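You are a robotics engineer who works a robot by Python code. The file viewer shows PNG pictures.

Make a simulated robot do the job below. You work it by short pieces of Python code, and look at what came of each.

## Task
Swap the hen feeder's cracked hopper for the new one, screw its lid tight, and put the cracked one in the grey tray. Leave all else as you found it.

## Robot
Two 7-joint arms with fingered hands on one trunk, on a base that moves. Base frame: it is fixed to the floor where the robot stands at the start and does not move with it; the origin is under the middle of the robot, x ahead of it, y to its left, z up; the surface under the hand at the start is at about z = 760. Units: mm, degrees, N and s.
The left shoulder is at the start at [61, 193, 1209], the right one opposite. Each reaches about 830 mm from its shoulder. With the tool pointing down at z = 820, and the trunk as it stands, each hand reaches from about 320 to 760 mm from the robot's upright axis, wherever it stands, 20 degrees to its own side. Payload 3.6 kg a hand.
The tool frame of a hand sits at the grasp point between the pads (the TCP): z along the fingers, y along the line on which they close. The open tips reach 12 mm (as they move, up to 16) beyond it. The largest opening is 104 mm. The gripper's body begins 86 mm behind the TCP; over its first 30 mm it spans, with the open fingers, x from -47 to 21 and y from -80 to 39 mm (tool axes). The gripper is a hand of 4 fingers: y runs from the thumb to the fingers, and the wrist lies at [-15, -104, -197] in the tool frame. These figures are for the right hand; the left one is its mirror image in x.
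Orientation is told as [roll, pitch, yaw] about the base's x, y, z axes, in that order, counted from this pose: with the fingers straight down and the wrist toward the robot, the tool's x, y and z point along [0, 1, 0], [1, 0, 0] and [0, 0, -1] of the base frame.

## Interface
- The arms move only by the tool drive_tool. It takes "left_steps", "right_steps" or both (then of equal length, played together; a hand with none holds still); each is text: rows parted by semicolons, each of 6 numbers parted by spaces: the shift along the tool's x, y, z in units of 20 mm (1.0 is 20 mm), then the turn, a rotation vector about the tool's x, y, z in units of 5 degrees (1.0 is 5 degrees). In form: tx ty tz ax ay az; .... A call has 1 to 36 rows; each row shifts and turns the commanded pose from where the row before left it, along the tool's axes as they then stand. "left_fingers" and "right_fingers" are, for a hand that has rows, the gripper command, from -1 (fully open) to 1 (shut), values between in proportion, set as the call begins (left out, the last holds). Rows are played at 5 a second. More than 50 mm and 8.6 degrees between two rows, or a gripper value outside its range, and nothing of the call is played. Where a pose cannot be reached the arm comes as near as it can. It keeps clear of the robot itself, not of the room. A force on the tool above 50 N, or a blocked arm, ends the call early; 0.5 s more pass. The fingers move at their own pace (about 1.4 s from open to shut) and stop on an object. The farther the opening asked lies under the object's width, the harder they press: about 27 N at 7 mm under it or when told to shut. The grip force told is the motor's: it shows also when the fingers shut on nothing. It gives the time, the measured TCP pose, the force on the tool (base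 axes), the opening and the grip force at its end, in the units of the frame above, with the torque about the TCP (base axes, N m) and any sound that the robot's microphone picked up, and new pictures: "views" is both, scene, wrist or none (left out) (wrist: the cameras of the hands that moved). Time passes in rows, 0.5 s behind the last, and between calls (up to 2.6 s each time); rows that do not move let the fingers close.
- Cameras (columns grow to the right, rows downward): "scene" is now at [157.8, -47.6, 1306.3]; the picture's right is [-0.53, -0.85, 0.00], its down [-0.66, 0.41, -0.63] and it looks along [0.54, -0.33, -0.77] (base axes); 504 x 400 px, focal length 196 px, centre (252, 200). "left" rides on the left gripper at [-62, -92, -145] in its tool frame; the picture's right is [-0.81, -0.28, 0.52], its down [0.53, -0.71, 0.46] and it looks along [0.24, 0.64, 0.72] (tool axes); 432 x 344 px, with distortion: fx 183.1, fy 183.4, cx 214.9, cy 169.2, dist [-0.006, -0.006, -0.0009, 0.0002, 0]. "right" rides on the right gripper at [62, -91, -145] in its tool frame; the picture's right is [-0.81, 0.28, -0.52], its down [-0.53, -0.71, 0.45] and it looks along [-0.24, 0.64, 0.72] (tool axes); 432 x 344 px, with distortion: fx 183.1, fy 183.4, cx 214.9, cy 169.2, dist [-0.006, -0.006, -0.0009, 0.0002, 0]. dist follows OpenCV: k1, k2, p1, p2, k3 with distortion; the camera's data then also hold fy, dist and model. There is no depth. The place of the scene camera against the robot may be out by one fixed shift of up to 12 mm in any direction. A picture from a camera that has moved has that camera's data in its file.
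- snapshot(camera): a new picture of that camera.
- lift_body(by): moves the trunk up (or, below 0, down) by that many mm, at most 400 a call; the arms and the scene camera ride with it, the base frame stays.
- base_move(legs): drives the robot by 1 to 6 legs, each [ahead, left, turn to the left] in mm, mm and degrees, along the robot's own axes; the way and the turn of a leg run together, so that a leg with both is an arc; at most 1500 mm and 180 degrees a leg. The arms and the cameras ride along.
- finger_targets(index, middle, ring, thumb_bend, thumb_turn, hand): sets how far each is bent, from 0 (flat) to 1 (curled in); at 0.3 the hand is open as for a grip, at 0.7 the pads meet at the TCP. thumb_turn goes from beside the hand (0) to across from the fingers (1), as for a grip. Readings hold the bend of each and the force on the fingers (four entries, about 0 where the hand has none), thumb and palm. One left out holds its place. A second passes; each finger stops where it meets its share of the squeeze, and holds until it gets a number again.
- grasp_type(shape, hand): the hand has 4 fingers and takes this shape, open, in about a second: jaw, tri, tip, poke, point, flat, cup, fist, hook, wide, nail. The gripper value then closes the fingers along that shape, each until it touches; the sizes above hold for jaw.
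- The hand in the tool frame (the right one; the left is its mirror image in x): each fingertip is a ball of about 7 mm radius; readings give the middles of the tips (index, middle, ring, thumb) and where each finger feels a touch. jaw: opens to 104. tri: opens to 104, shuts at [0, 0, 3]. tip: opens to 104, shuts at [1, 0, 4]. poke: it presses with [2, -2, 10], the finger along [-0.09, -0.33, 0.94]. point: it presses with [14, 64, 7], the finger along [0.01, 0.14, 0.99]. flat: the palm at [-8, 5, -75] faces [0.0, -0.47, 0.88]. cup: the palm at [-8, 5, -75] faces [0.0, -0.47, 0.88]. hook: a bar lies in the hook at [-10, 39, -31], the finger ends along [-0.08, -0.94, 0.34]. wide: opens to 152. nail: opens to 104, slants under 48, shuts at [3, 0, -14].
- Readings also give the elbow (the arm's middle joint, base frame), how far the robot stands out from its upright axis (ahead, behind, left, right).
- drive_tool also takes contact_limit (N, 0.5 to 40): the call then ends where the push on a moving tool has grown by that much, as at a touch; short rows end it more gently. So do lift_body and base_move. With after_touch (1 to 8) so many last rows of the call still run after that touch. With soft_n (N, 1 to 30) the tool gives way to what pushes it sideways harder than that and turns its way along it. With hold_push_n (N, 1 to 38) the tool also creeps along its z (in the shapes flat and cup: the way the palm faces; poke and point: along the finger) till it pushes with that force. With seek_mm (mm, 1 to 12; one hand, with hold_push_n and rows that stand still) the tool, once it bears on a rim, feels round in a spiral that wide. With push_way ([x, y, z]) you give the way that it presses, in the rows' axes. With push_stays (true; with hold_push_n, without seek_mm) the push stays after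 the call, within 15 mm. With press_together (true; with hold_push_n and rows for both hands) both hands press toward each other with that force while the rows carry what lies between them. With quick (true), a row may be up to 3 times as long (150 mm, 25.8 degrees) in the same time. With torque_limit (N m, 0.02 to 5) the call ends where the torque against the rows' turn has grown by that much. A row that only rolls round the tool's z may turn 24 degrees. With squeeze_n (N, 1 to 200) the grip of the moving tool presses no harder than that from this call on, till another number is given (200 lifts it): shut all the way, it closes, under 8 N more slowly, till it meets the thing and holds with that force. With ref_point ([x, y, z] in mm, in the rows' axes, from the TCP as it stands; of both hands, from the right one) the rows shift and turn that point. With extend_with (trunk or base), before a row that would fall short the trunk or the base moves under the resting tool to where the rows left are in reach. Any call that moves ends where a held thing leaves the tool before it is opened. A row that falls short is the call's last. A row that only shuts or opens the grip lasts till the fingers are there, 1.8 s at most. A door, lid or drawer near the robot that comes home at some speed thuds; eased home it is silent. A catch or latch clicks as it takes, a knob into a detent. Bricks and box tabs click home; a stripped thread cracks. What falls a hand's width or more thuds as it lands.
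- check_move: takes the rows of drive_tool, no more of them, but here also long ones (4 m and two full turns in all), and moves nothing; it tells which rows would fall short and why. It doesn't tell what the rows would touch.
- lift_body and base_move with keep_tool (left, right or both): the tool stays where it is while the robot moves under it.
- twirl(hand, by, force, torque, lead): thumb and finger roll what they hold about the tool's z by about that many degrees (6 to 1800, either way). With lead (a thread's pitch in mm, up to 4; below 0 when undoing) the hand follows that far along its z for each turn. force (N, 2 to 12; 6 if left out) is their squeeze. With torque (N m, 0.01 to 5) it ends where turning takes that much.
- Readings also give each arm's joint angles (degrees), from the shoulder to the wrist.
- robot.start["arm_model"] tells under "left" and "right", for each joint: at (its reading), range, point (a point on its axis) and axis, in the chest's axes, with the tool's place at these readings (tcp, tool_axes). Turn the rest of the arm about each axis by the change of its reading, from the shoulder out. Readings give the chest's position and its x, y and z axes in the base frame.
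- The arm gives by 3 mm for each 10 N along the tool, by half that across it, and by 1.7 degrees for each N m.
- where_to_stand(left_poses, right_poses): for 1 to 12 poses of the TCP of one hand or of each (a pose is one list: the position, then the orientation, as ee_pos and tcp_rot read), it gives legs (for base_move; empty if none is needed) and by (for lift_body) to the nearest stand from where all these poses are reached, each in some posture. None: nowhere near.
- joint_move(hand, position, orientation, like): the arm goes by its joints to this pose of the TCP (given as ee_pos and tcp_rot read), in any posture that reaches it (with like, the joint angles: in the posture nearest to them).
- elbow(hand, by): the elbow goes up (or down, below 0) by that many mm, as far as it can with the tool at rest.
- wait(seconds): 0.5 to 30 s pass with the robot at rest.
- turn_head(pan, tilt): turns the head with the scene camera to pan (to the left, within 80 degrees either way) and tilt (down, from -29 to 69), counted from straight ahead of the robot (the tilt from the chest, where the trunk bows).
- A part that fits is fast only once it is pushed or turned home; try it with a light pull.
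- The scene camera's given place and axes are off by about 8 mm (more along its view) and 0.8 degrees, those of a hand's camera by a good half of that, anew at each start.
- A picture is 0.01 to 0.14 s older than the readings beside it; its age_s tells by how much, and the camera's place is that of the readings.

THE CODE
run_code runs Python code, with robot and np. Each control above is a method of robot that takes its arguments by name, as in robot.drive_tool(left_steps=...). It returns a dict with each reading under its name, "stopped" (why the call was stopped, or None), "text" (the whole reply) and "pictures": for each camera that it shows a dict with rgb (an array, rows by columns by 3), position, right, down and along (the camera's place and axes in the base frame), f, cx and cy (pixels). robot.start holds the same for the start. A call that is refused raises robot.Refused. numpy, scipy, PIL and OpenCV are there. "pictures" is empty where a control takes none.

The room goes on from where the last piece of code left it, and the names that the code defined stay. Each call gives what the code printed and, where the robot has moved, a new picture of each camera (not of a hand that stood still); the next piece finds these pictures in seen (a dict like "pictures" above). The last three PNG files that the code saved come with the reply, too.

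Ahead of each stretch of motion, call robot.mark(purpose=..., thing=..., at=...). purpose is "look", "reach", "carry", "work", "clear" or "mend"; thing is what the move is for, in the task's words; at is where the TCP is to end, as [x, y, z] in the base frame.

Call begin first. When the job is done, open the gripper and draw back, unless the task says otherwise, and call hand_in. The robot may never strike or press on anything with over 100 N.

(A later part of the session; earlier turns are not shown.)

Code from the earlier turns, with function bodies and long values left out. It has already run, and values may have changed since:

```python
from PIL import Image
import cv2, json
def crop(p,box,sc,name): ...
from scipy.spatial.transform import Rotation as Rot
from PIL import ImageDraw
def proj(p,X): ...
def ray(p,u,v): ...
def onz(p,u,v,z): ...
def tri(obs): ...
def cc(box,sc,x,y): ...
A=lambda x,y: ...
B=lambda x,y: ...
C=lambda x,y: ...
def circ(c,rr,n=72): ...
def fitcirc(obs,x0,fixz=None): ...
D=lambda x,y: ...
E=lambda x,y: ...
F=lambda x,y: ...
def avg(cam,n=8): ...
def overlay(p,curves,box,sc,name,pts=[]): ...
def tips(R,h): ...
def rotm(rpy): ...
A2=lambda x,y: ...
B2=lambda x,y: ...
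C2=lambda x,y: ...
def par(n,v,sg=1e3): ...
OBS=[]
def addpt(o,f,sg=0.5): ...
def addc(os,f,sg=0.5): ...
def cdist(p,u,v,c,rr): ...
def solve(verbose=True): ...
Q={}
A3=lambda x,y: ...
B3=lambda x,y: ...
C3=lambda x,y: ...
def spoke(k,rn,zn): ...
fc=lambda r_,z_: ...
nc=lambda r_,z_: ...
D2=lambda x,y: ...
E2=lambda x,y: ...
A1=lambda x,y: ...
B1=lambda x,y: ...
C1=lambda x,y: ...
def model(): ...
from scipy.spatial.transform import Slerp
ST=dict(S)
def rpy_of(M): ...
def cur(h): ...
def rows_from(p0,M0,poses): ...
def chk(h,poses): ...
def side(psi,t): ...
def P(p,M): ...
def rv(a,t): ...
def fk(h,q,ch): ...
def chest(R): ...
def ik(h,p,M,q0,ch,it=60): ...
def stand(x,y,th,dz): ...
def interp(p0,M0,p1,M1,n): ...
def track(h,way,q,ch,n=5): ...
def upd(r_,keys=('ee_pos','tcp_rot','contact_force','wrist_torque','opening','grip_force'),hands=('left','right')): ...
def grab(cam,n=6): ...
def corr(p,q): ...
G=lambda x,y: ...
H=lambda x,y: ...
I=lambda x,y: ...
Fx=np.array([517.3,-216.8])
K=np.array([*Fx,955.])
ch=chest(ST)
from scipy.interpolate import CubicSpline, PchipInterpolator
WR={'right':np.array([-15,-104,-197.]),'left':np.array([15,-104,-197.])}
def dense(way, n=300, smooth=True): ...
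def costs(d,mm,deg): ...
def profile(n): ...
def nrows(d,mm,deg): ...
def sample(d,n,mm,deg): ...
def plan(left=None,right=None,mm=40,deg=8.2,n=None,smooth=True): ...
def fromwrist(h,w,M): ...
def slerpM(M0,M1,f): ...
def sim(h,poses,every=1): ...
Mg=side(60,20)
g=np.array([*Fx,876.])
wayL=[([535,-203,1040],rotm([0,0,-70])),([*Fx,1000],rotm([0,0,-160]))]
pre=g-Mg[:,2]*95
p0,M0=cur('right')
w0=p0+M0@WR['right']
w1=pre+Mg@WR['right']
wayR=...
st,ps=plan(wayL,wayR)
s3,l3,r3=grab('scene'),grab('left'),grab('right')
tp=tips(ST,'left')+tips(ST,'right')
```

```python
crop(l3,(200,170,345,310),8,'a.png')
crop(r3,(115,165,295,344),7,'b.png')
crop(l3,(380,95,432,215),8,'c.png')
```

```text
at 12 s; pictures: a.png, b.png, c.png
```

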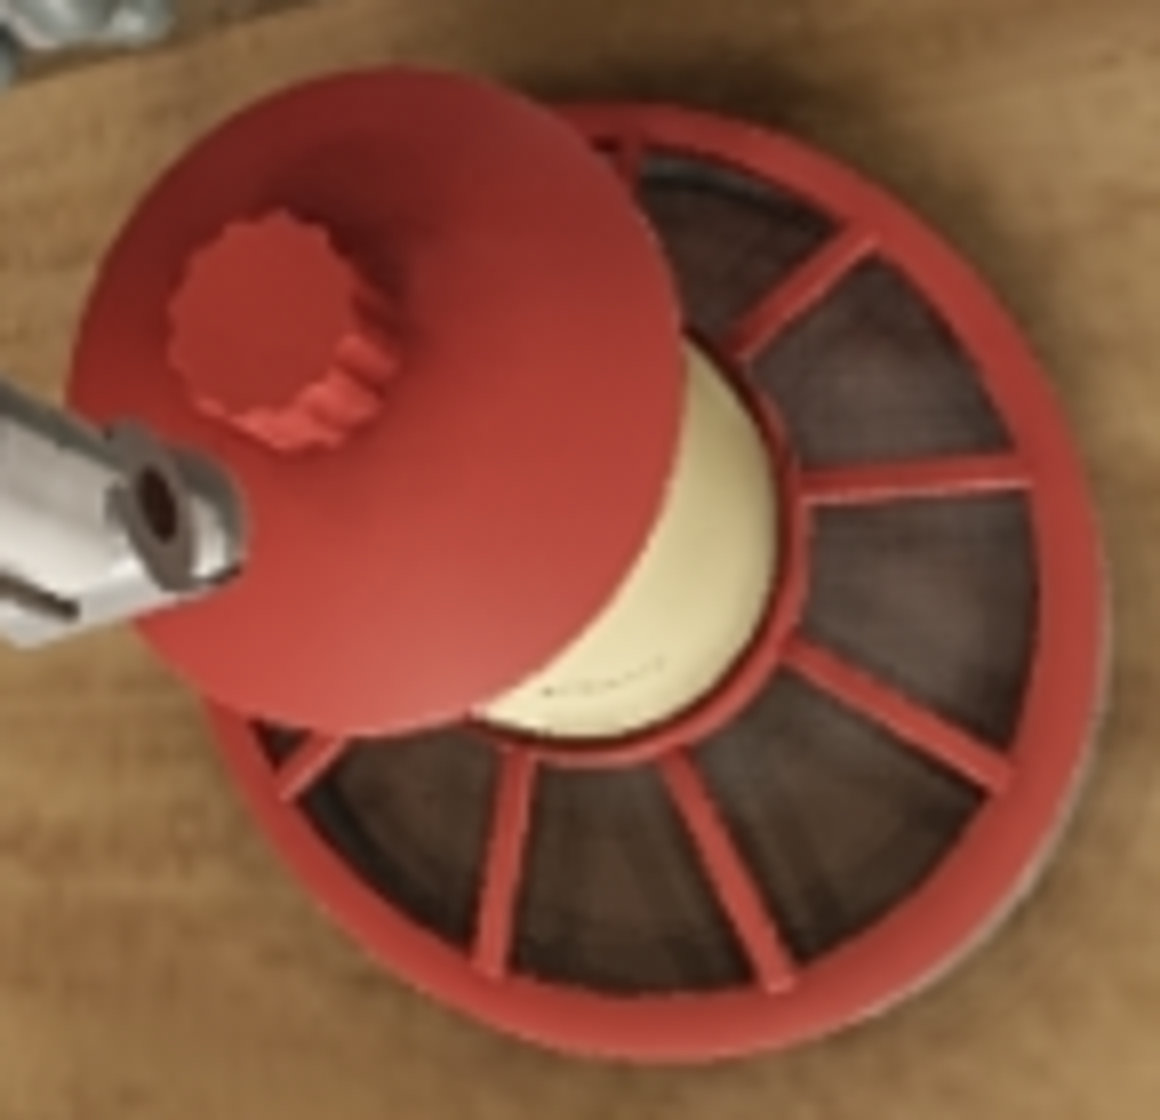

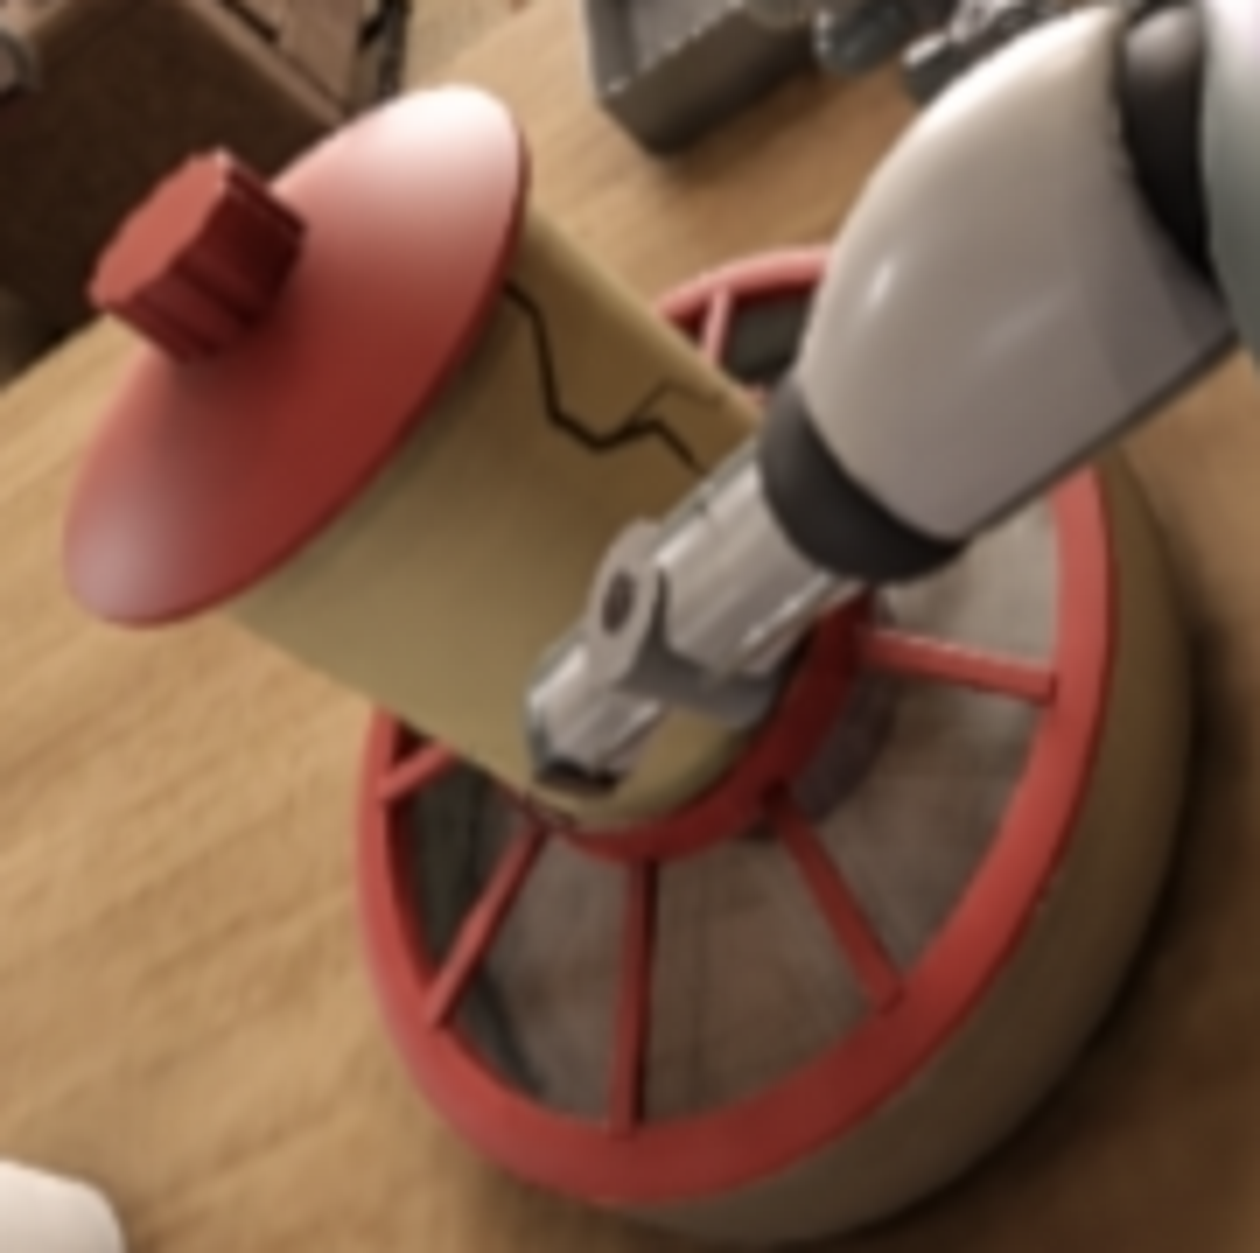

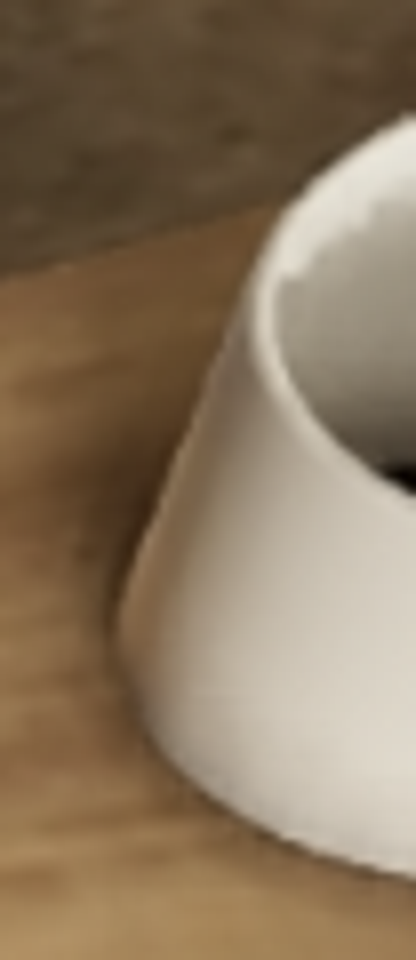

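```python
J=lambda x,y:(l3,200+x/8,170+y/8)
L_=lambda x,y:(r3,115+x/7,165+y/7)
N_=lambda x,y:(l3,380+x/8,95+y/8)
def autospoke(o,rn,zn,sg=0.5):
    X=onz(corr(o[0],Q),o[1],o[2],Q[zn]); a=np.degrees(np.arctan2(X[1]-Q['fy'],X[0]-Q['fx'])); k=int(round((a-Q['a0'])/36)); addpt(o,spoke(k,rn,zn),sg); return k,round(a-Q['a0']-36*k)
print([autospoke(J(*a),'rs','zs') for a in [(630,148),(862,240),(1022,470),(998,780),(775,985),(488,970),(288,788)]])
print([autospoke(J(*a),'ri','zi',0.8) for a in [(742,348),(804,486),(792,650),(675,758),(518,758)]])
print([autospoke(L_(*a),'rs','zs',0.7) for a in [(722,290),(1048,686),(888,998),(625,1128),(438,1018),(388,790)]])
print([autospoke(L_(*a),'ri','zi',1) for a in [(868,642),(778,808),(643,862),(538,832)]])
addc([J(*a) for a in [(67,400),(130,210),(260,100),(400,65),(560,120),(660,250),(688,390),(640,560),(520,680),(370,737),(200,692)]]+[L_(*a) for a in [(63,550),(100,425),(340,125),(460,86),(526,170),(470,340),(350,500),(230,600),(130,628)]],fc('rlid','zlid'),0.7)
addpt(J(263,315),lambda q:[q['fx'],q['fy'],q['zk']]); addpt(L_(162,228),lambda q:[q['fx'],q['fy'],q['zk']],0.7)
addc([J(168,330),J(205,245),J(280,210),J(350,265),J(345,340),J(300,395),J(210,408),L_(90,292),L_(222,150),L_(140,205),L_(190,245)],fc('rk','zk'))
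addc([J(398,360),J(378,415),J(300,450),L_(303,228),L_(265,305),L_(185,360)],fc('rkb','zkb'),0.7)
addc([J(*a) for a in [(620,100),(850,180),(1040,385),(1104,620),(1000,900),(680,1060),(400,975),(230,780)]]+[L_(*a) for a in [(360,830),(420,1060),(630,1207),(900,1075),(1080,810),(1112,580),(780,248),(670,295)]],fc('rrim','zrim'),0.8)
addc([L_(1190,690),L_(1140,920),L_(950,1160)],fc('rpan','zt'),0.9)
for o in [L_(240,615),L_(420,728),L_(540,215),L_(700,365)]: OBS.append((*o,'cyl',fc('rn','zt'),0.6))
addc([N_(250,310),N_(290,205),N_(400,122),N_(300,425),N_(400,498)],nc('rn','zn'),0.6)
addc([N_(116,640),N_(160,750),N_(280,838),N_(410,878)],nc('rn','zt'),0.7)
par('zc',815);par('rc',48);par('rco',51)
addc([J(778,545),J(745,650),J(680,715),J(590,738),J(510,725),J(740,410),L_(620,830),L_(700,795)],fc('rc','zc'),0.7)
o=solve()
overlay(corr(l3,Q),model()+[circ([Q['fx'],Q['fy'],Q['zc']],Q['rc'])],(200,170,345,310),7,'a.png')
overlay(corr(r3,Q),model()+[circ([Q['fx'],Q['fy'],Q['zc']],Q['rc'])],(115,165,295,344),6,'b.png')
```

```text
[(4, -1), (3, 1), (2, 5), (1, 5), (0, 4), (-1, 2), (-2, -1)]
[(3, 2), (2, 8), (1, 10), (0, 9), (-1, 3)]
[(-1, -1), (-4, -2), (-5, 0), (4, 2), (3, 4), (2, 3)]
[(-4, -2), (-5, 0), (4, 4), (3, 8)]
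rms 0.8 max 3.1
scene_t0 1.0±1.9; scene_w0 -0.0±0.2; scene_t1 -2.5±3.3; scene_w1 -0.2±0.2; scene_t2 23.4±3.7; scene_w2 0.2±0.1; left_t0 6.6±0.6; left_w0 -0.0±0.1; left_t1 5.5±0.6; left_w1 -0.4±0.1; left_t2 -3.3±0.6; left_w2 0.0±0.1; right_t0 -2.8±0.8; right_w0 -0.2±0.1; right_t1 -4.1±0.8; right_w1 -0.3±0.1; right_t2 -8.0±0.5; right_w2 -0.1±0.1; fx 513.8±0.2; fy -214.0±0.1; a0 18.1±0.1; rs 90.0±0.2; zs 802.8±1.0; ri 51.5±0.3; zi 807.1±1.1; rrim 99.8±0.3; zrim 801.3±1.0; rlid 54.2±0.2; zlid 923.9±0.9; rk 15.5±0.2; zk 953.8±0.8; zkb 936.9±1.0; rpan 97.4±0.7; nx 445.9±0.7; ny 36.3±0.6; rn 44.8±0.2; zn 876.1±1.1; rni 41.6±0.7; zhb 800.0±1000.0; zt 761.6±1.5; ztr 799.6±2.8; t1x 878.4±4.2; t1y -207.4±1.8; t2x 877.9±4.3; t2y -391.3±2.4; t3x 734.8±3.2; t3y -389.3±2.3; t4x 738.0±3.1; t4y -206.6±1.5; sx 2.3±1.4; sy 6.8±1.6; sz -1.0±4.6; ox 1.5±0.6; oy -0.4±1.0; oth 0.1±0.1; rkb 15.8±0.5; zc 812.1±2.2; rc 45.6±0.6; rco 51.0±1000.0
at 12 s; pictures: a.png, b.png
```

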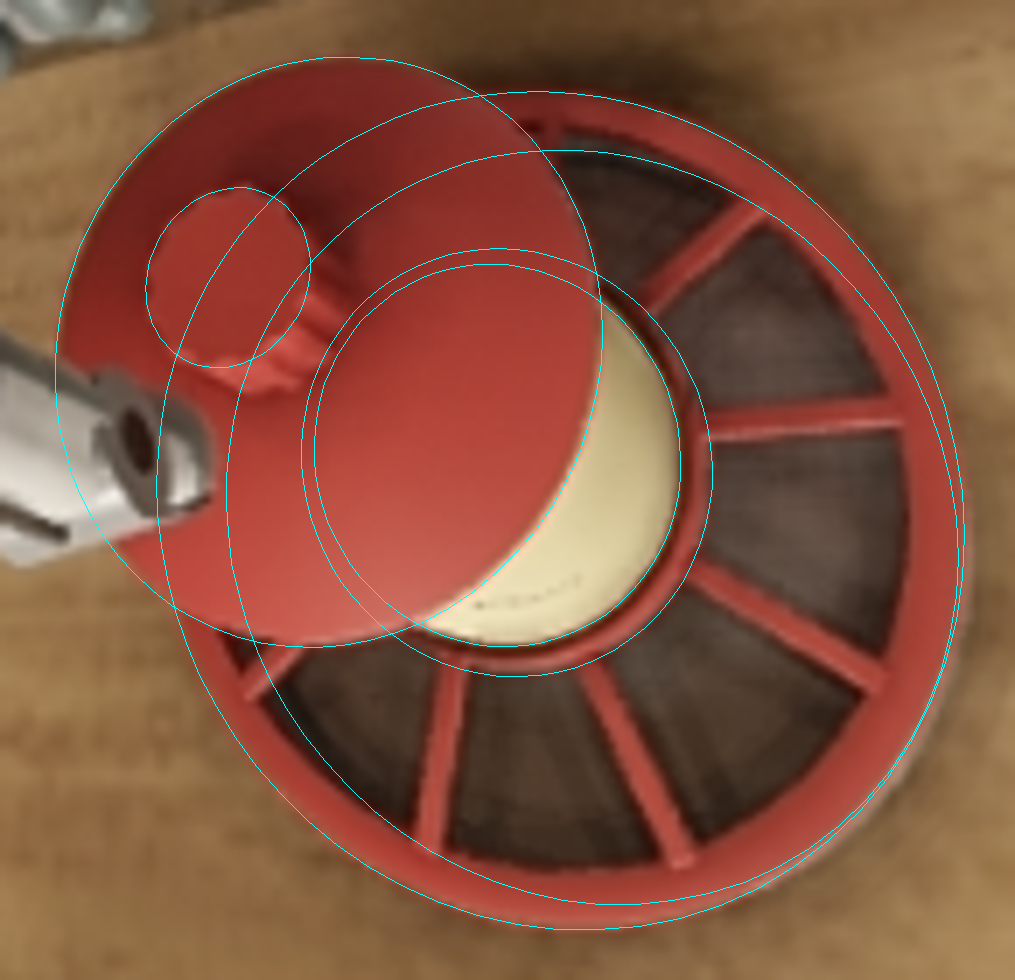

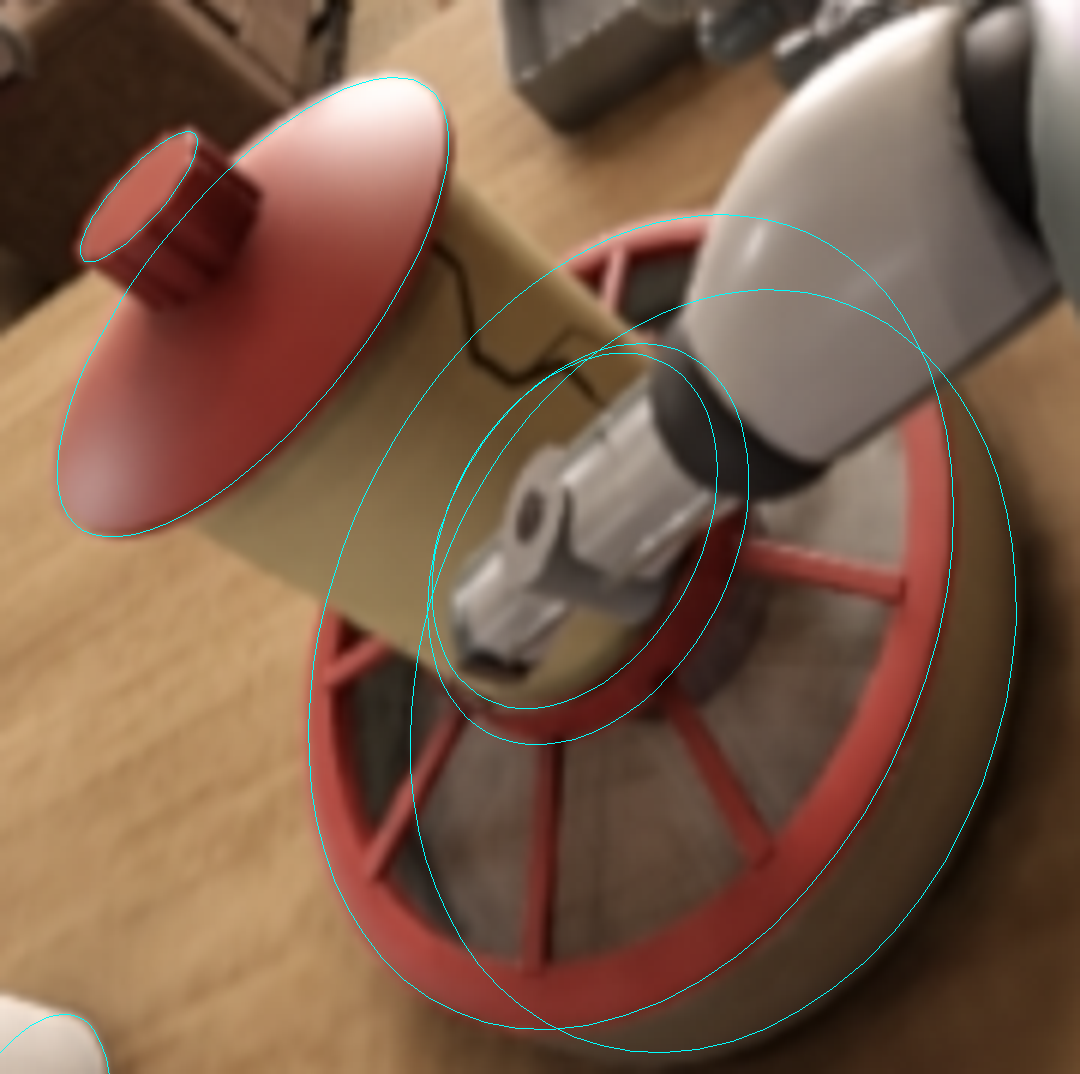

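```python
Fx=np.array([513.8,-214.0]); K=np.array([*Fx,950.])
hd=lambda psi:np.array([np.cos(np.radians(psi)),np.sin(np.radians(psi)),0])
g=np.array([*Fx,874.])+3*hd(60)
robot.mark(purpose='reach',thing="the lid's knob and the cracked hopper",at=list(g))
st,ps=plan([(K,rotm([0,0,-160]))],[(g-Mg[:,2]*60,Mg),(g,Mg)],mm=18)
print(len(ps['left']),robot.check_move(**st)['text'])
KEYS=('ee_pos','tcp_rot','contact_force','wrist_torque','opening','grip_force','fingertips','finger forces')
r_=upd(robot.drive_tool(**st),keys=KEYS)
Z='0 0 0 0 0 0'
ok=r_['stopped'] is None and max(np.linalg.norm(r_[h+'_contact_force']) for h in ('left','right'))<3
if ok: r_=upd(robot.drive_tool(left_steps=Z,right_steps=Z,left_fingers=1,right_fingers=1),keys=KEYS)
s4=grab('scene'); crop(s4,(200,130,370,300),7,'a.png')
```

```text
7 every row is in reach
left fingertips at the last pose, as now bent (base frame): [[477.0, -219.0, 945.0], [483.0, -236.0, 945.0], [530.0, -236.0, 1004.0], [550.0, -202.0, 946.0]]
right fingertips at the last pose, as now bent (base frame): [[567.0, -236.0, 879.0], [566.0, -241.0, 863.0], [561.0, -249.0, 848.0], [464.0, -181.0, 873.0]]
t 13.6 stopped: None
  left {'ee_pos': [515.0, -215.8, 950.3], 'tcp_rot': [-0.1, -0.3, -160.1], 'contact_force': [-0.4, -0.5, -0.5], 'wrist_torque': [-0.02, -0.02, -0.02], 'opening': 58.6, 'grip_force': 0.0, 'fingertips': [[-8.7, 37.6, 4.6], [8.7, 36.5, 4.2], [24.8, -6.9, -54.8], [0.1, -37.9, 3.5]], 'finger forces': [0.1, 0.1, 0.0, 0.1, 0.0, 0.1]}
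  right {'ee_pos': [515.1, -212.3, 875.1], 'tcp_rot': [70.0, -0.5, -30.0], 'contact_force': [0.2, -0.1, -0.6], 'wrist_torque': [0.01, 0.0, -0.01], 'opening': 103.7, 'grip_force': 0.1, 'fingertips': [[6.6, 59.4, 3.0], [-10.4, 59.1, 4.2], [-27.6, 59.0, 0.1], [0.1, -58.5, 1.6]], 'finger forces': [0.2, 0.0, 0.0, 0.1, 0.1, 0.0]}
  | left joints allow a turn about the tool's z of: [50.0, -290.0]
  | right joints allow a turn about the tool's z of: [70.0, -320.0]
t 15.9 stopped: None
  left {'ee_pos': [515.0, -216.2, 950.1], 'tcp_rot': [-0.1, -0.3, -160.1], 'contact_force': [-0.3, -2.1, -0.3], 'wrist_torque': [-0.03, -0.01, 0.04], 'opening': 22.8, 'grip_force': 18.9, 'fingertips': [[-10.3, 18.6, 3.6], [9.1, 18.8, 3.4], [24.7, -6.6, -60.5], [0.0, -19.0, 3.2]], 'finger forces': [9.2, 9.8, 0.0, 0.1, 17.1, 0.1]}
  right {'ee_pos': [514.9, -212.3, 874.6], 'tcp_rot': [70.1, -0.6, -29.8], 'contact_force': [0.8, 0.1, 0.4], 'wrist_torque': [-0.06, -0.08, -0.01], 'opening': 86.1, 'grip_force': 26.6, 'fingertips': [[5.8, 50.8, 3.7], [-10.6, 49.4, 3.3], [-27.6, 49.6, -0.9], [0.5, -48.5, 4.0]], 'finger forces': [18.3, 6.9, 4.5, 0.0, 30.7, 0.1]}
  | left joints allow a turn about the tool's z of: [50.0, -290.0]
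  | right joints allow a turn about the tool's z of: [70.0, -320.0]
at 16 s; pictures: scene, right, left, a.png
```

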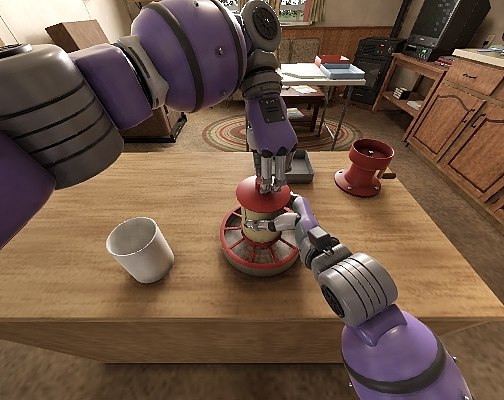

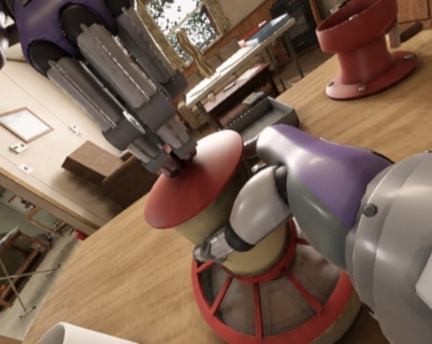

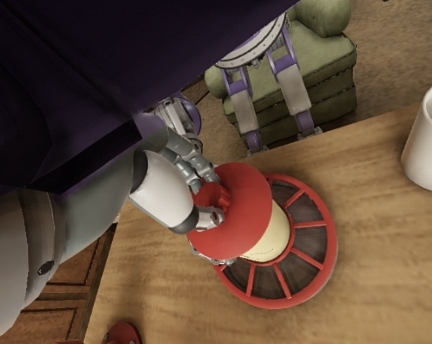

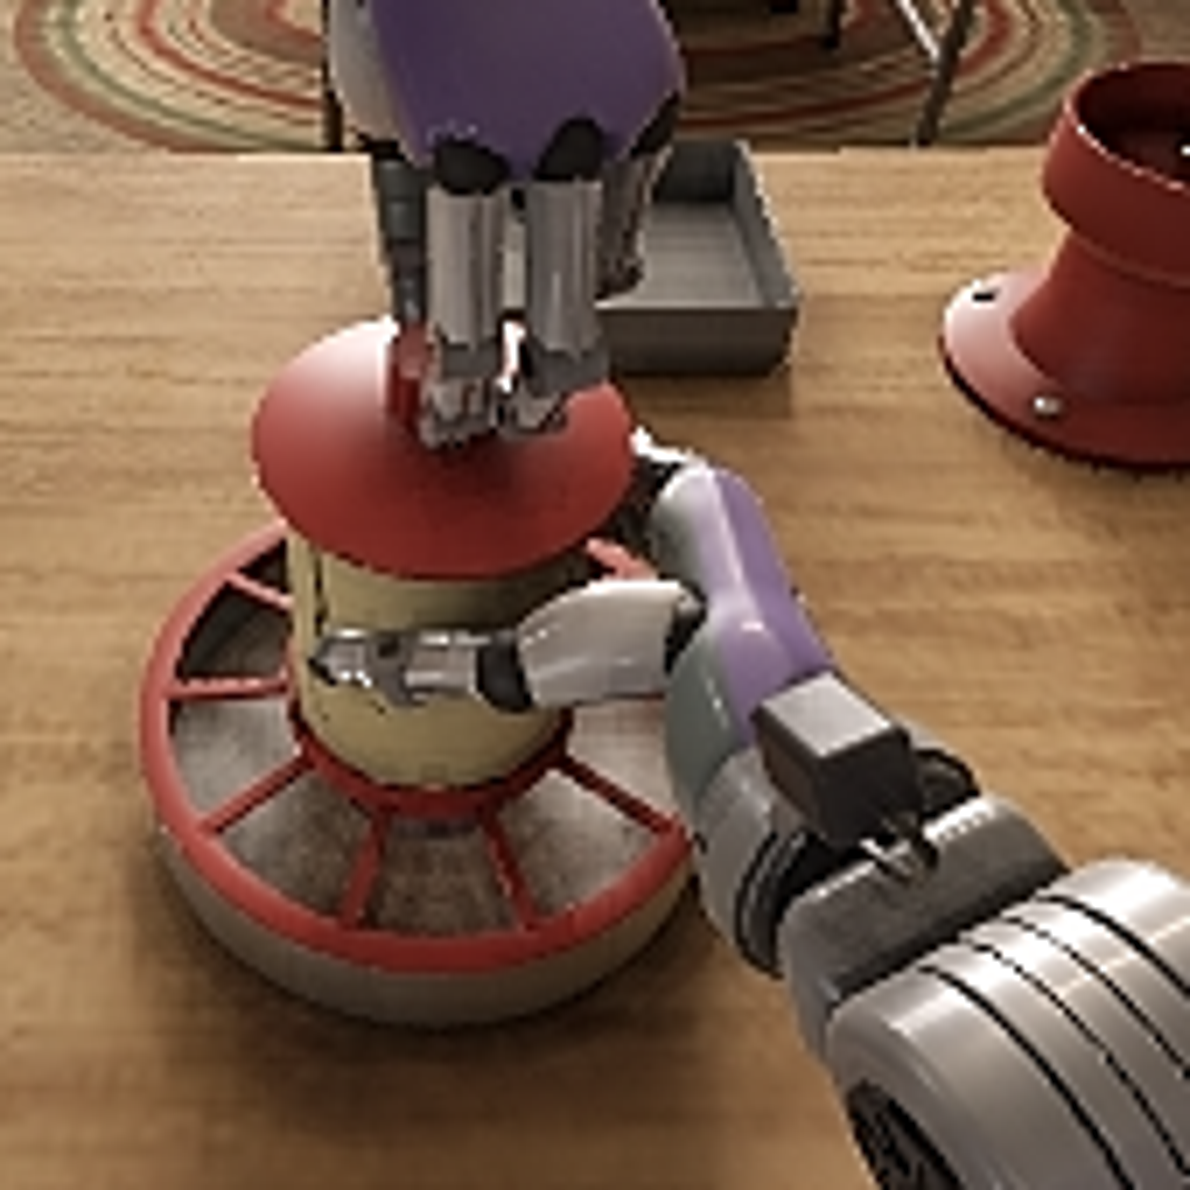

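```python
HOLD0={h:cur(h) for h in ('left','right')}; TIPS0={h:ST[h+'_fingertips'] for h in ('left','right')}
l4,r4=grab('left'),grab('right'); ST4=dict(ST)
robot.mark(purpose='work',thing='hold the cracked hopper down and unscrew the lid',at=list(cur('right')[0]))
dn=lambda h:[float(a) for a in cur(h)[1].T@[0,0,-1]]
r_=upd(robot.drive_tool(right_steps=';'.join([Z]*3),hold_push_n=14,push_way=dn('right'),push_stays=True),keys=KEYS)
robot.mark(purpose='work',thing='unscrew the lid',at=list(K))
r_=upd(robot.drive_tool(left_steps=';'.join('0 0 0 0 0 %.2f'%(-a/5) for a in (4,6,8,8)),ref_point=[-1,1,0]),keys=KEYS)
s5=grab('scene'); l5=grab('left')
def spk(): return [np.array([spoke(k,'ri','zi')(Q),spoke(k,'rs','zs')(Q)]) for k in range(10)]
overlay(corr(s5,Q),spk(),(200,150,330,290),7,'a.png')
overlay(corr(l5,Q),spk(),(160,140,360,330),5,'b.png')
```

```text
t 17.0 stopped: None
  left {'ee_pos': [514.6, -215.6, 950.1], 'tcp_rot': [0.0, -0.3, -160.1], 'contact_force': [0.5, -2.7, -0.2], 'wrist_torque': [-0.06, 0.04, 0.04], 'opening': 21.3, 'grip_force': 22.6, 'fingertips': [[-10.8, 17.9, 4.1], [9.9, 16.7, 4.3], [25.3, -4.4, -65.1], [0.0, -19.0, 3.2]], 'finger forces': [9.9, 11.8, 0.1, 0.0, 24.0, 0.0]}
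  right {'ee_pos': [514.6, -212.5, 871.3], 'tcp_rot': [70.6, -1.0, -29.8], 'contact_force': [0.1, 0.1, 12.7], 'wrist_torque': [-0.19, -0.08, 0.05], 'opening': 84.8, 'grip_force': 26.8, 'fingertips': [[7.3, 51.3, 3.0], [-9.8, 49.9, 4.2], [-26.9, 49.3, 0.1], [2.4, -48.4, 4.4]], 'finger forces': [17.5, 7.0, 4.5, 0.0, 29.3, 0.0]}
  | right joints allow a turn about the tool's z of: [110.0, -320.0]
t 18.3 stopped: None
  left {'ee_pos': [511.5, -213.2, 949.0], 'tcp_rot': [-0.5, -0.3, -134.8], 'contact_force': [-1.1, 2.8, -0.5], 'wrist_torque': [0.04, 0.11, -0.28], 'opening': 18.3, 'grip_force': 26.9, 'fingertips': [[-8.9, 16.3, 4.0], [7.9, 17.6, 4.0], [25.3, -4.4, -65.1], [8.1, -17.6, 2.6]], 'finger forces': [14.1, 10.9, 0.0, 0.0, 27.5, 0.1]}
  right {'ee_pos': [514.5, -212.4, 871.3], 'tcp_rot': [70.6, -0.9, -29.8], 'contact_force': [1.0, -2.1, 13.5], 'wrist_torque': [-0.19, 0.04, 0.06], 'opening': 84.8, 'grip_force': 27.1, 'fingertips': [[7.3, 51.3, 3.0], [-9.8, 49.9, 4.2], [-26.9, 49.3, 0.1], [1.6, -47.4, 4.1]], 'finger forces': [17.6, 7.3, 4.2, 0.0, 28.4, 0.0]}
  | left joints allow a turn about the tool's z of: [80.0, -260.0]
at 18 s; pictures: scene, left, a.png, b.png
```

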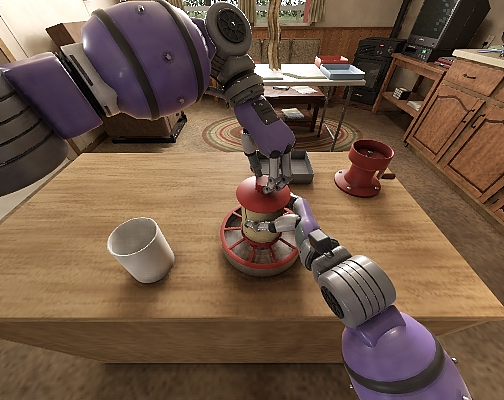

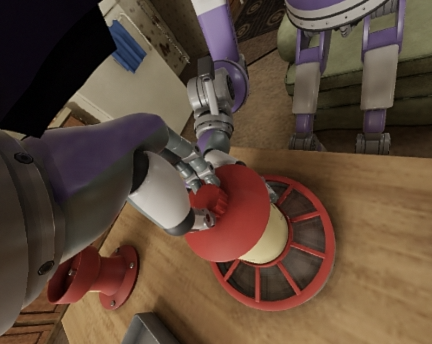

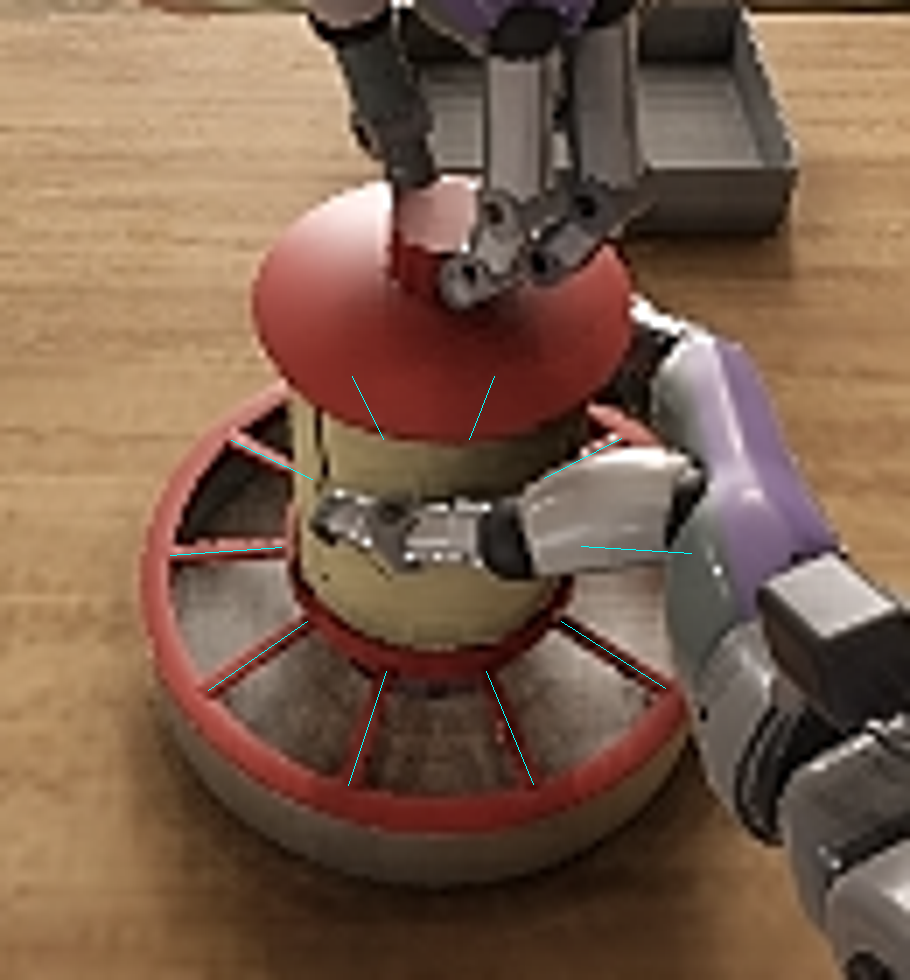

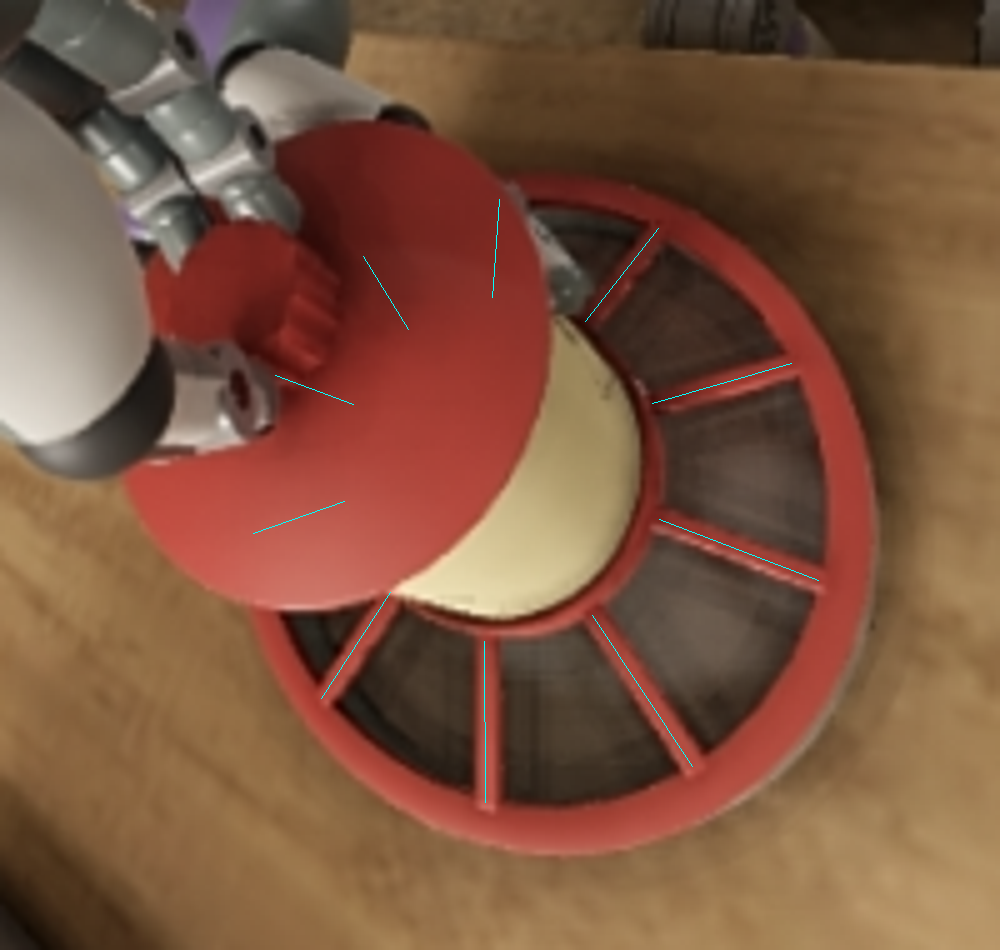

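```python
def ortho(p,c,z,half=25,sc=16,curves=()):
    pc=corr(p,Q); n=int(2*half*sc); gx,gy=np.meshgrid(np.arange(n),np.arange(n))
    X=np.stack([c[0]+half-(gy.ravel()+.5)/sc,c[1]+half-(gx.ravel()+.5)/sc,np.full(n*n,z)],1)
    uv=proj(pc,X).astype('float32')-0.5
    im=cv2.remap(np.clip(p['rgb'],0,255).astype('float32'),uv[:,0].reshape(n,n),uv[:,1].reshape(n,n),cv2.INTER_CUBIC)
    im=Image.fromarray(np.clip(im,0,255).astype('uint8')); d=ImageDraw.Draw(im)
    for rr in curves: d.ellipse([(half-rr)*sc,(half-rr)*sc,(half+rr)*sc,(half+rr)*sc],outline=(0,255,255))
    d.line([half*sc-6,half*sc,half*sc+6,half*sc],fill=(0,255,255)); d.line([half*sc,half*sc-6,half*sc,half*sc+6],fill=(0,255,255))
    return im
def hcat(ims,name):
    W=sum(i.width for i in ims); o=Image.new('RGB',(W,max(i.height for i in ims))); x=0
    for i in ims: o.paste(i,(x,0)); x+=i.width
    o.save(name)
hcat([ortho(p,Fx,953.8,30,9,(17.5,)) for p in (l3,l4,l5)],'a.png')
hcat([ortho(p,Fx,953.8,30,9,(17.5,)) for p in (s3,s4,s5)],'b.png')
r_=upd(robot.wait(seconds=0.5),keys=KEYS) if False else None
```

```text
at 18 s; pictures: a.png, b.png
```

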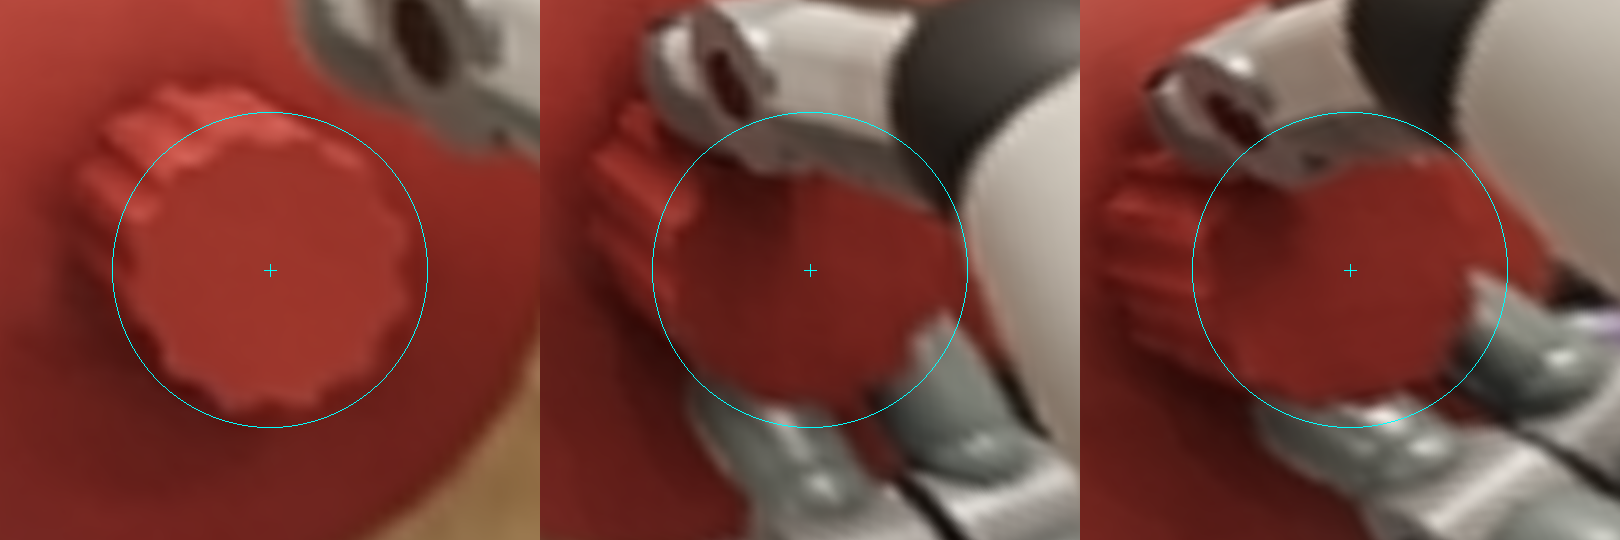

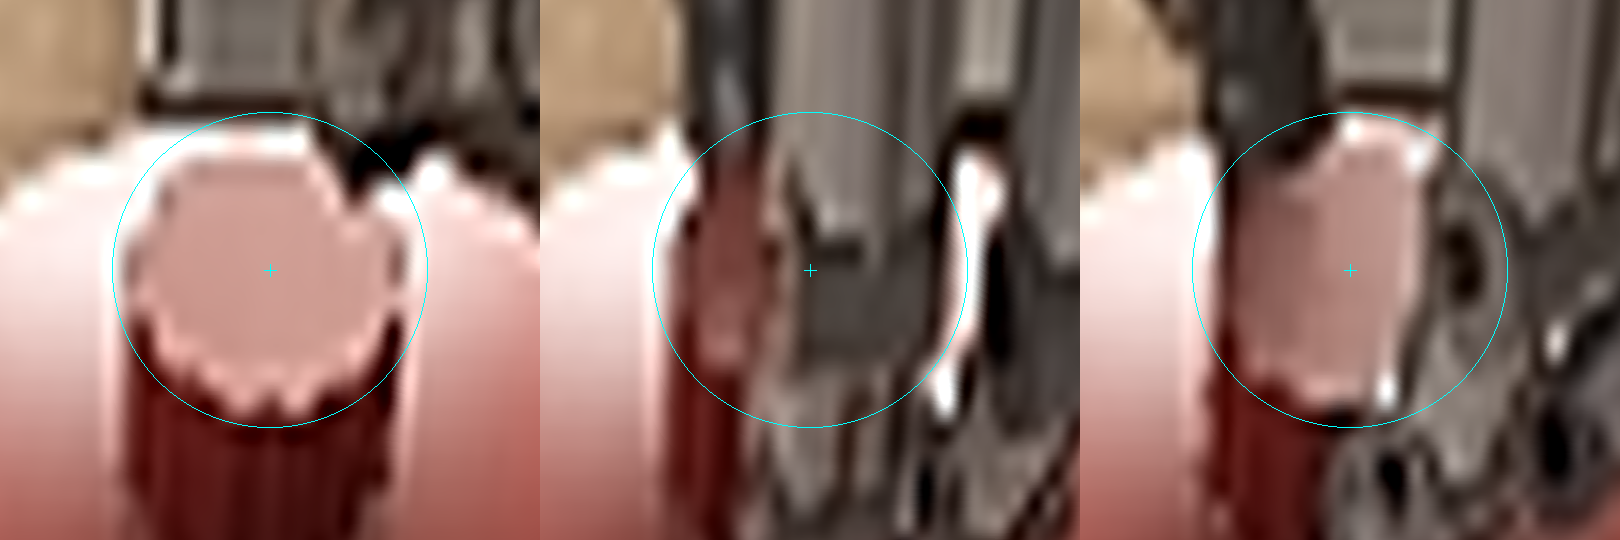

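```python
r_=upd(robot.drive_tool(left_steps=';'.join('0 0 0 0 0 %.2f'%(-a/5) for a in (5,6,6,5))),keys=KEYS)
s6=grab('scene'); l6=grab('left')
hcat([ortho(p,Fx,953.8,30,9,(17.5,)) for p in (l4,l5,l6)],'a.png')
overlay(corr(s6,Q),spk(),(200,150,330,290),7,'b.png')
```

```text
t 19.6 stopped: None
  left {'ee_pos': [517.2, -215.2, 949.9], 'tcp_rot': [0.2, -0.2, -112.0], 'contact_force': [8.2, -3.8, -0.3], 'wrist_torque': [-0.01, -0.05, -0.01], 'opening': 18.8, 'grip_force': 27.1, 'fingertips': [[-8.5, 18.6, 4.2], [9.0, 14.5, 2.4], [25.3, -4.4, -65.1], [-6.0, -19.2, 3.0]], 'finger forces': [15.2, 14.0, 0.1, 0.0, 24.1, 0.0]}
  right {'ee_pos': [514.7, -212.3, 871.2], 'tcp_rot': [70.6, -0.8, -30.0], 'contact_force': [-2.1, 1.6, 14.2], 'wrist_torque': [-0.13, 0.08, -0.08], 'opening': 84.1, 'grip_force': 26.9, 'fingertips': [[7.2, 50.1, 3.2], [-9.8, 49.1, 3.7], [-26.0, 49.8, 0.7], [1.9, -48.1, 3.7]], 'finger forces': [14.7, 7.2, 4.4, 0.1, 29.3, 0.0]}
  | left joints allow a turn about the tool's z of: [100.0, -240.0]
at 20 s; pictures: scene, left, a.png, b.png
```

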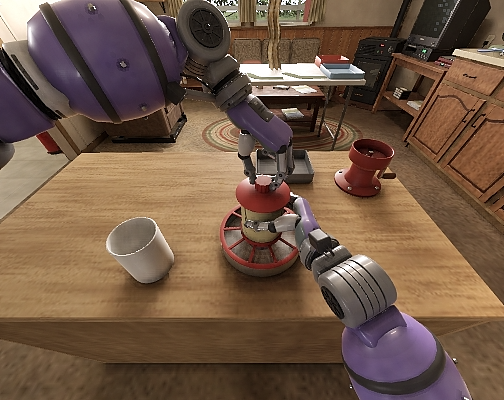

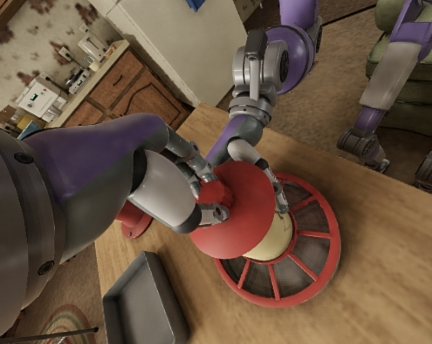

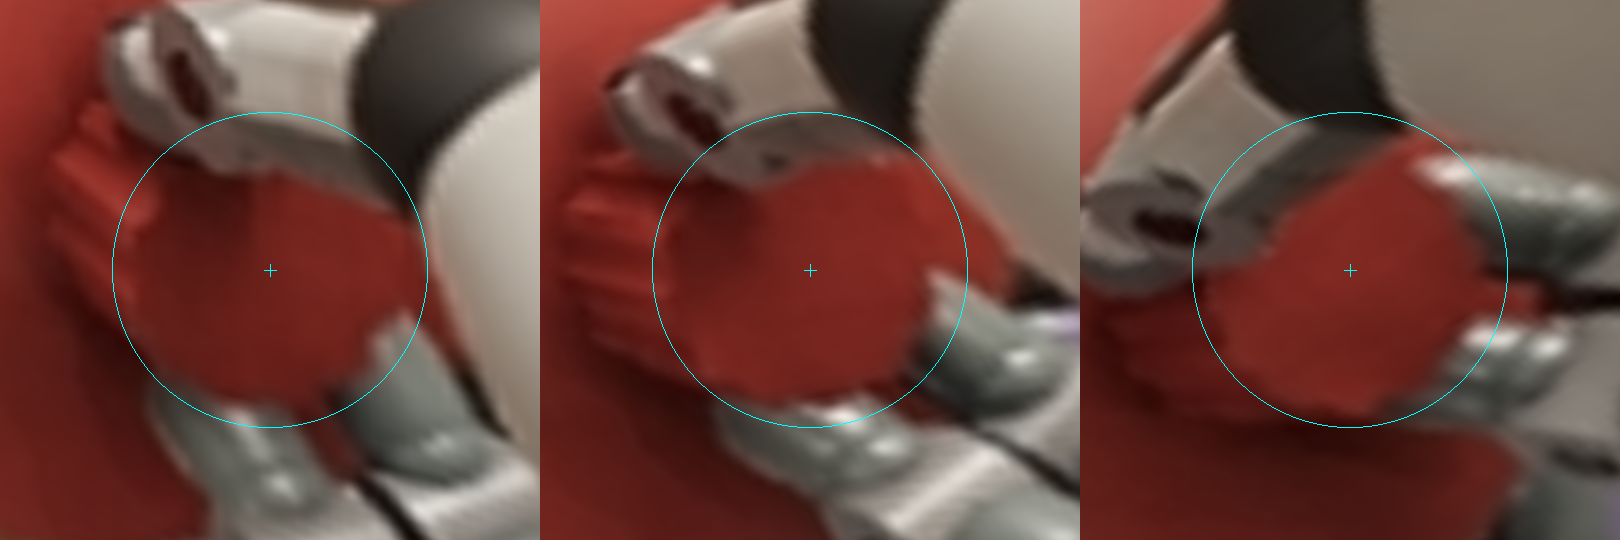

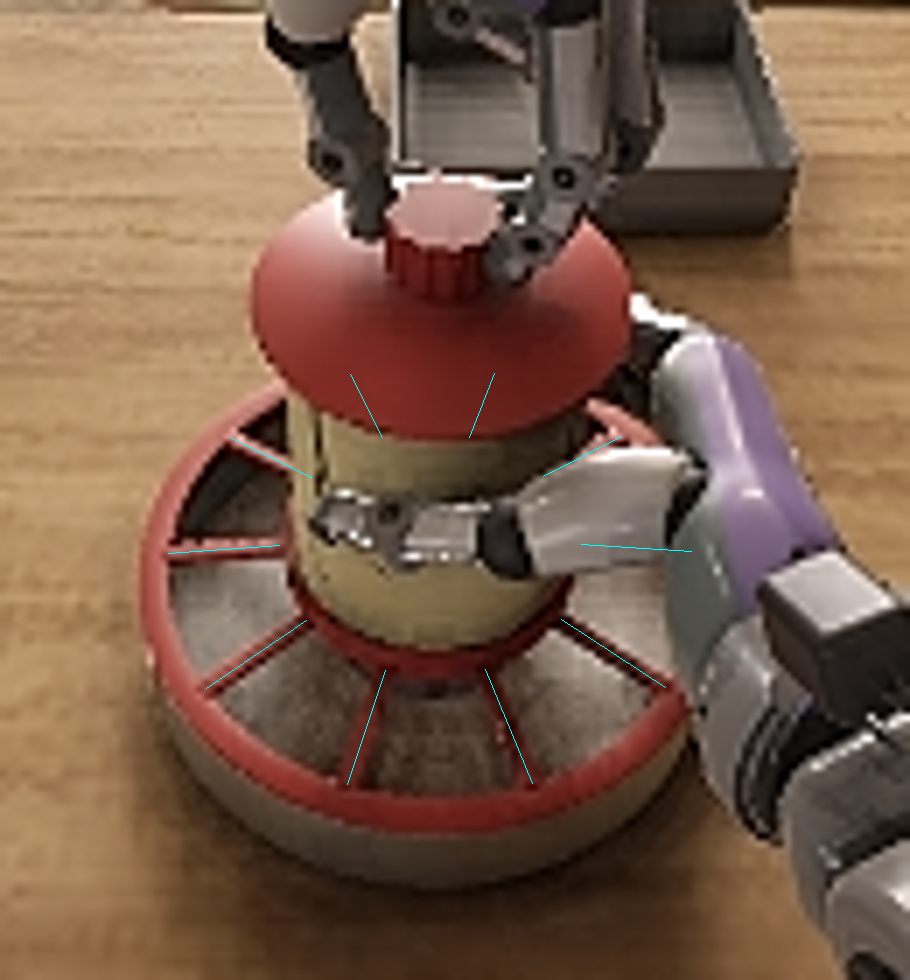

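```python
def turn_rows(h,angs,shift=(0,0,0),nshift=None):
    # turn about the vertical by angs (deg, + = counter-clockwise from above) while shifting the TCP by shift (base axes)
    p,M=cur(h); poses=[]; a=0; n=nshift or len(angs)
    for i,da in enumerate(angs):
        a+=da; poses.append((p+np.array(shift,float)*min(1,(i+1)/n),rv([0,0,1],np.radians(a))@M))
    return rows_from(p,M,poses)
r_=upd(robot.drive_tool(left_steps=turn_rows('left',[6,12,16,16,12],(-2.5,1.0,0.5),3),squeeze_n=13,left_fingers=1),keys=KEYS)
s7=grab('scene'); l7=grab('left')
hcat([ortho(p,Fx,953.8,30,9,(17.5,)) for p in (l6,l7,s7)],'a.png')
overlay(corr(s7,Q),spk()+model()[:2],(200,150,330,290),7,'b.png')
```

```text
t 21.1 stopped: None
  left {'ee_pos': [512.9, -212.5, 951.2], 'tcp_rot': [0.0, -0.5, -50.0], 'contact_force': [7.7, 2.5, 0.2], 'wrist_torque': [0.0, -0.04, -0.05], 'opening': 21.3, 'grip_force': 12.8, 'fingertips': [[-9.1, 19.3, 4.0], [10.2, 16.2, 4.0], [25.3, -4.4, -65.1], [-0.5, -19.3, 2.4]], 'finger forces': [8.2, 6.2, 0.1, 0.1, 11.0, 0.0]}
  right {'ee_pos': [514.2, -212.2, 871.4], 'tcp_rot': [70.6, -0.6, -29.8], 'contact_force': [-1.4, 0.5, 14.0], 'wrist_torque': [-0.15, 0.08, -0.04], 'opening': 84.2, 'grip_force': 26.9, 'fingertips': [[7.2, 50.1, 3.2], [-9.8, 49.1, 3.7], [-26.0, 49.8, 0.7], [0.4, -48.2, 2.8]], 'finger forces': [14.3, 7.3, 4.8, 0.1, 28.5, 0.0]}
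  | left joints allow a turn about the tool's z of: [170.0, -180.0]
at 21 s; pictures: scene, left, a.png, b.png
```

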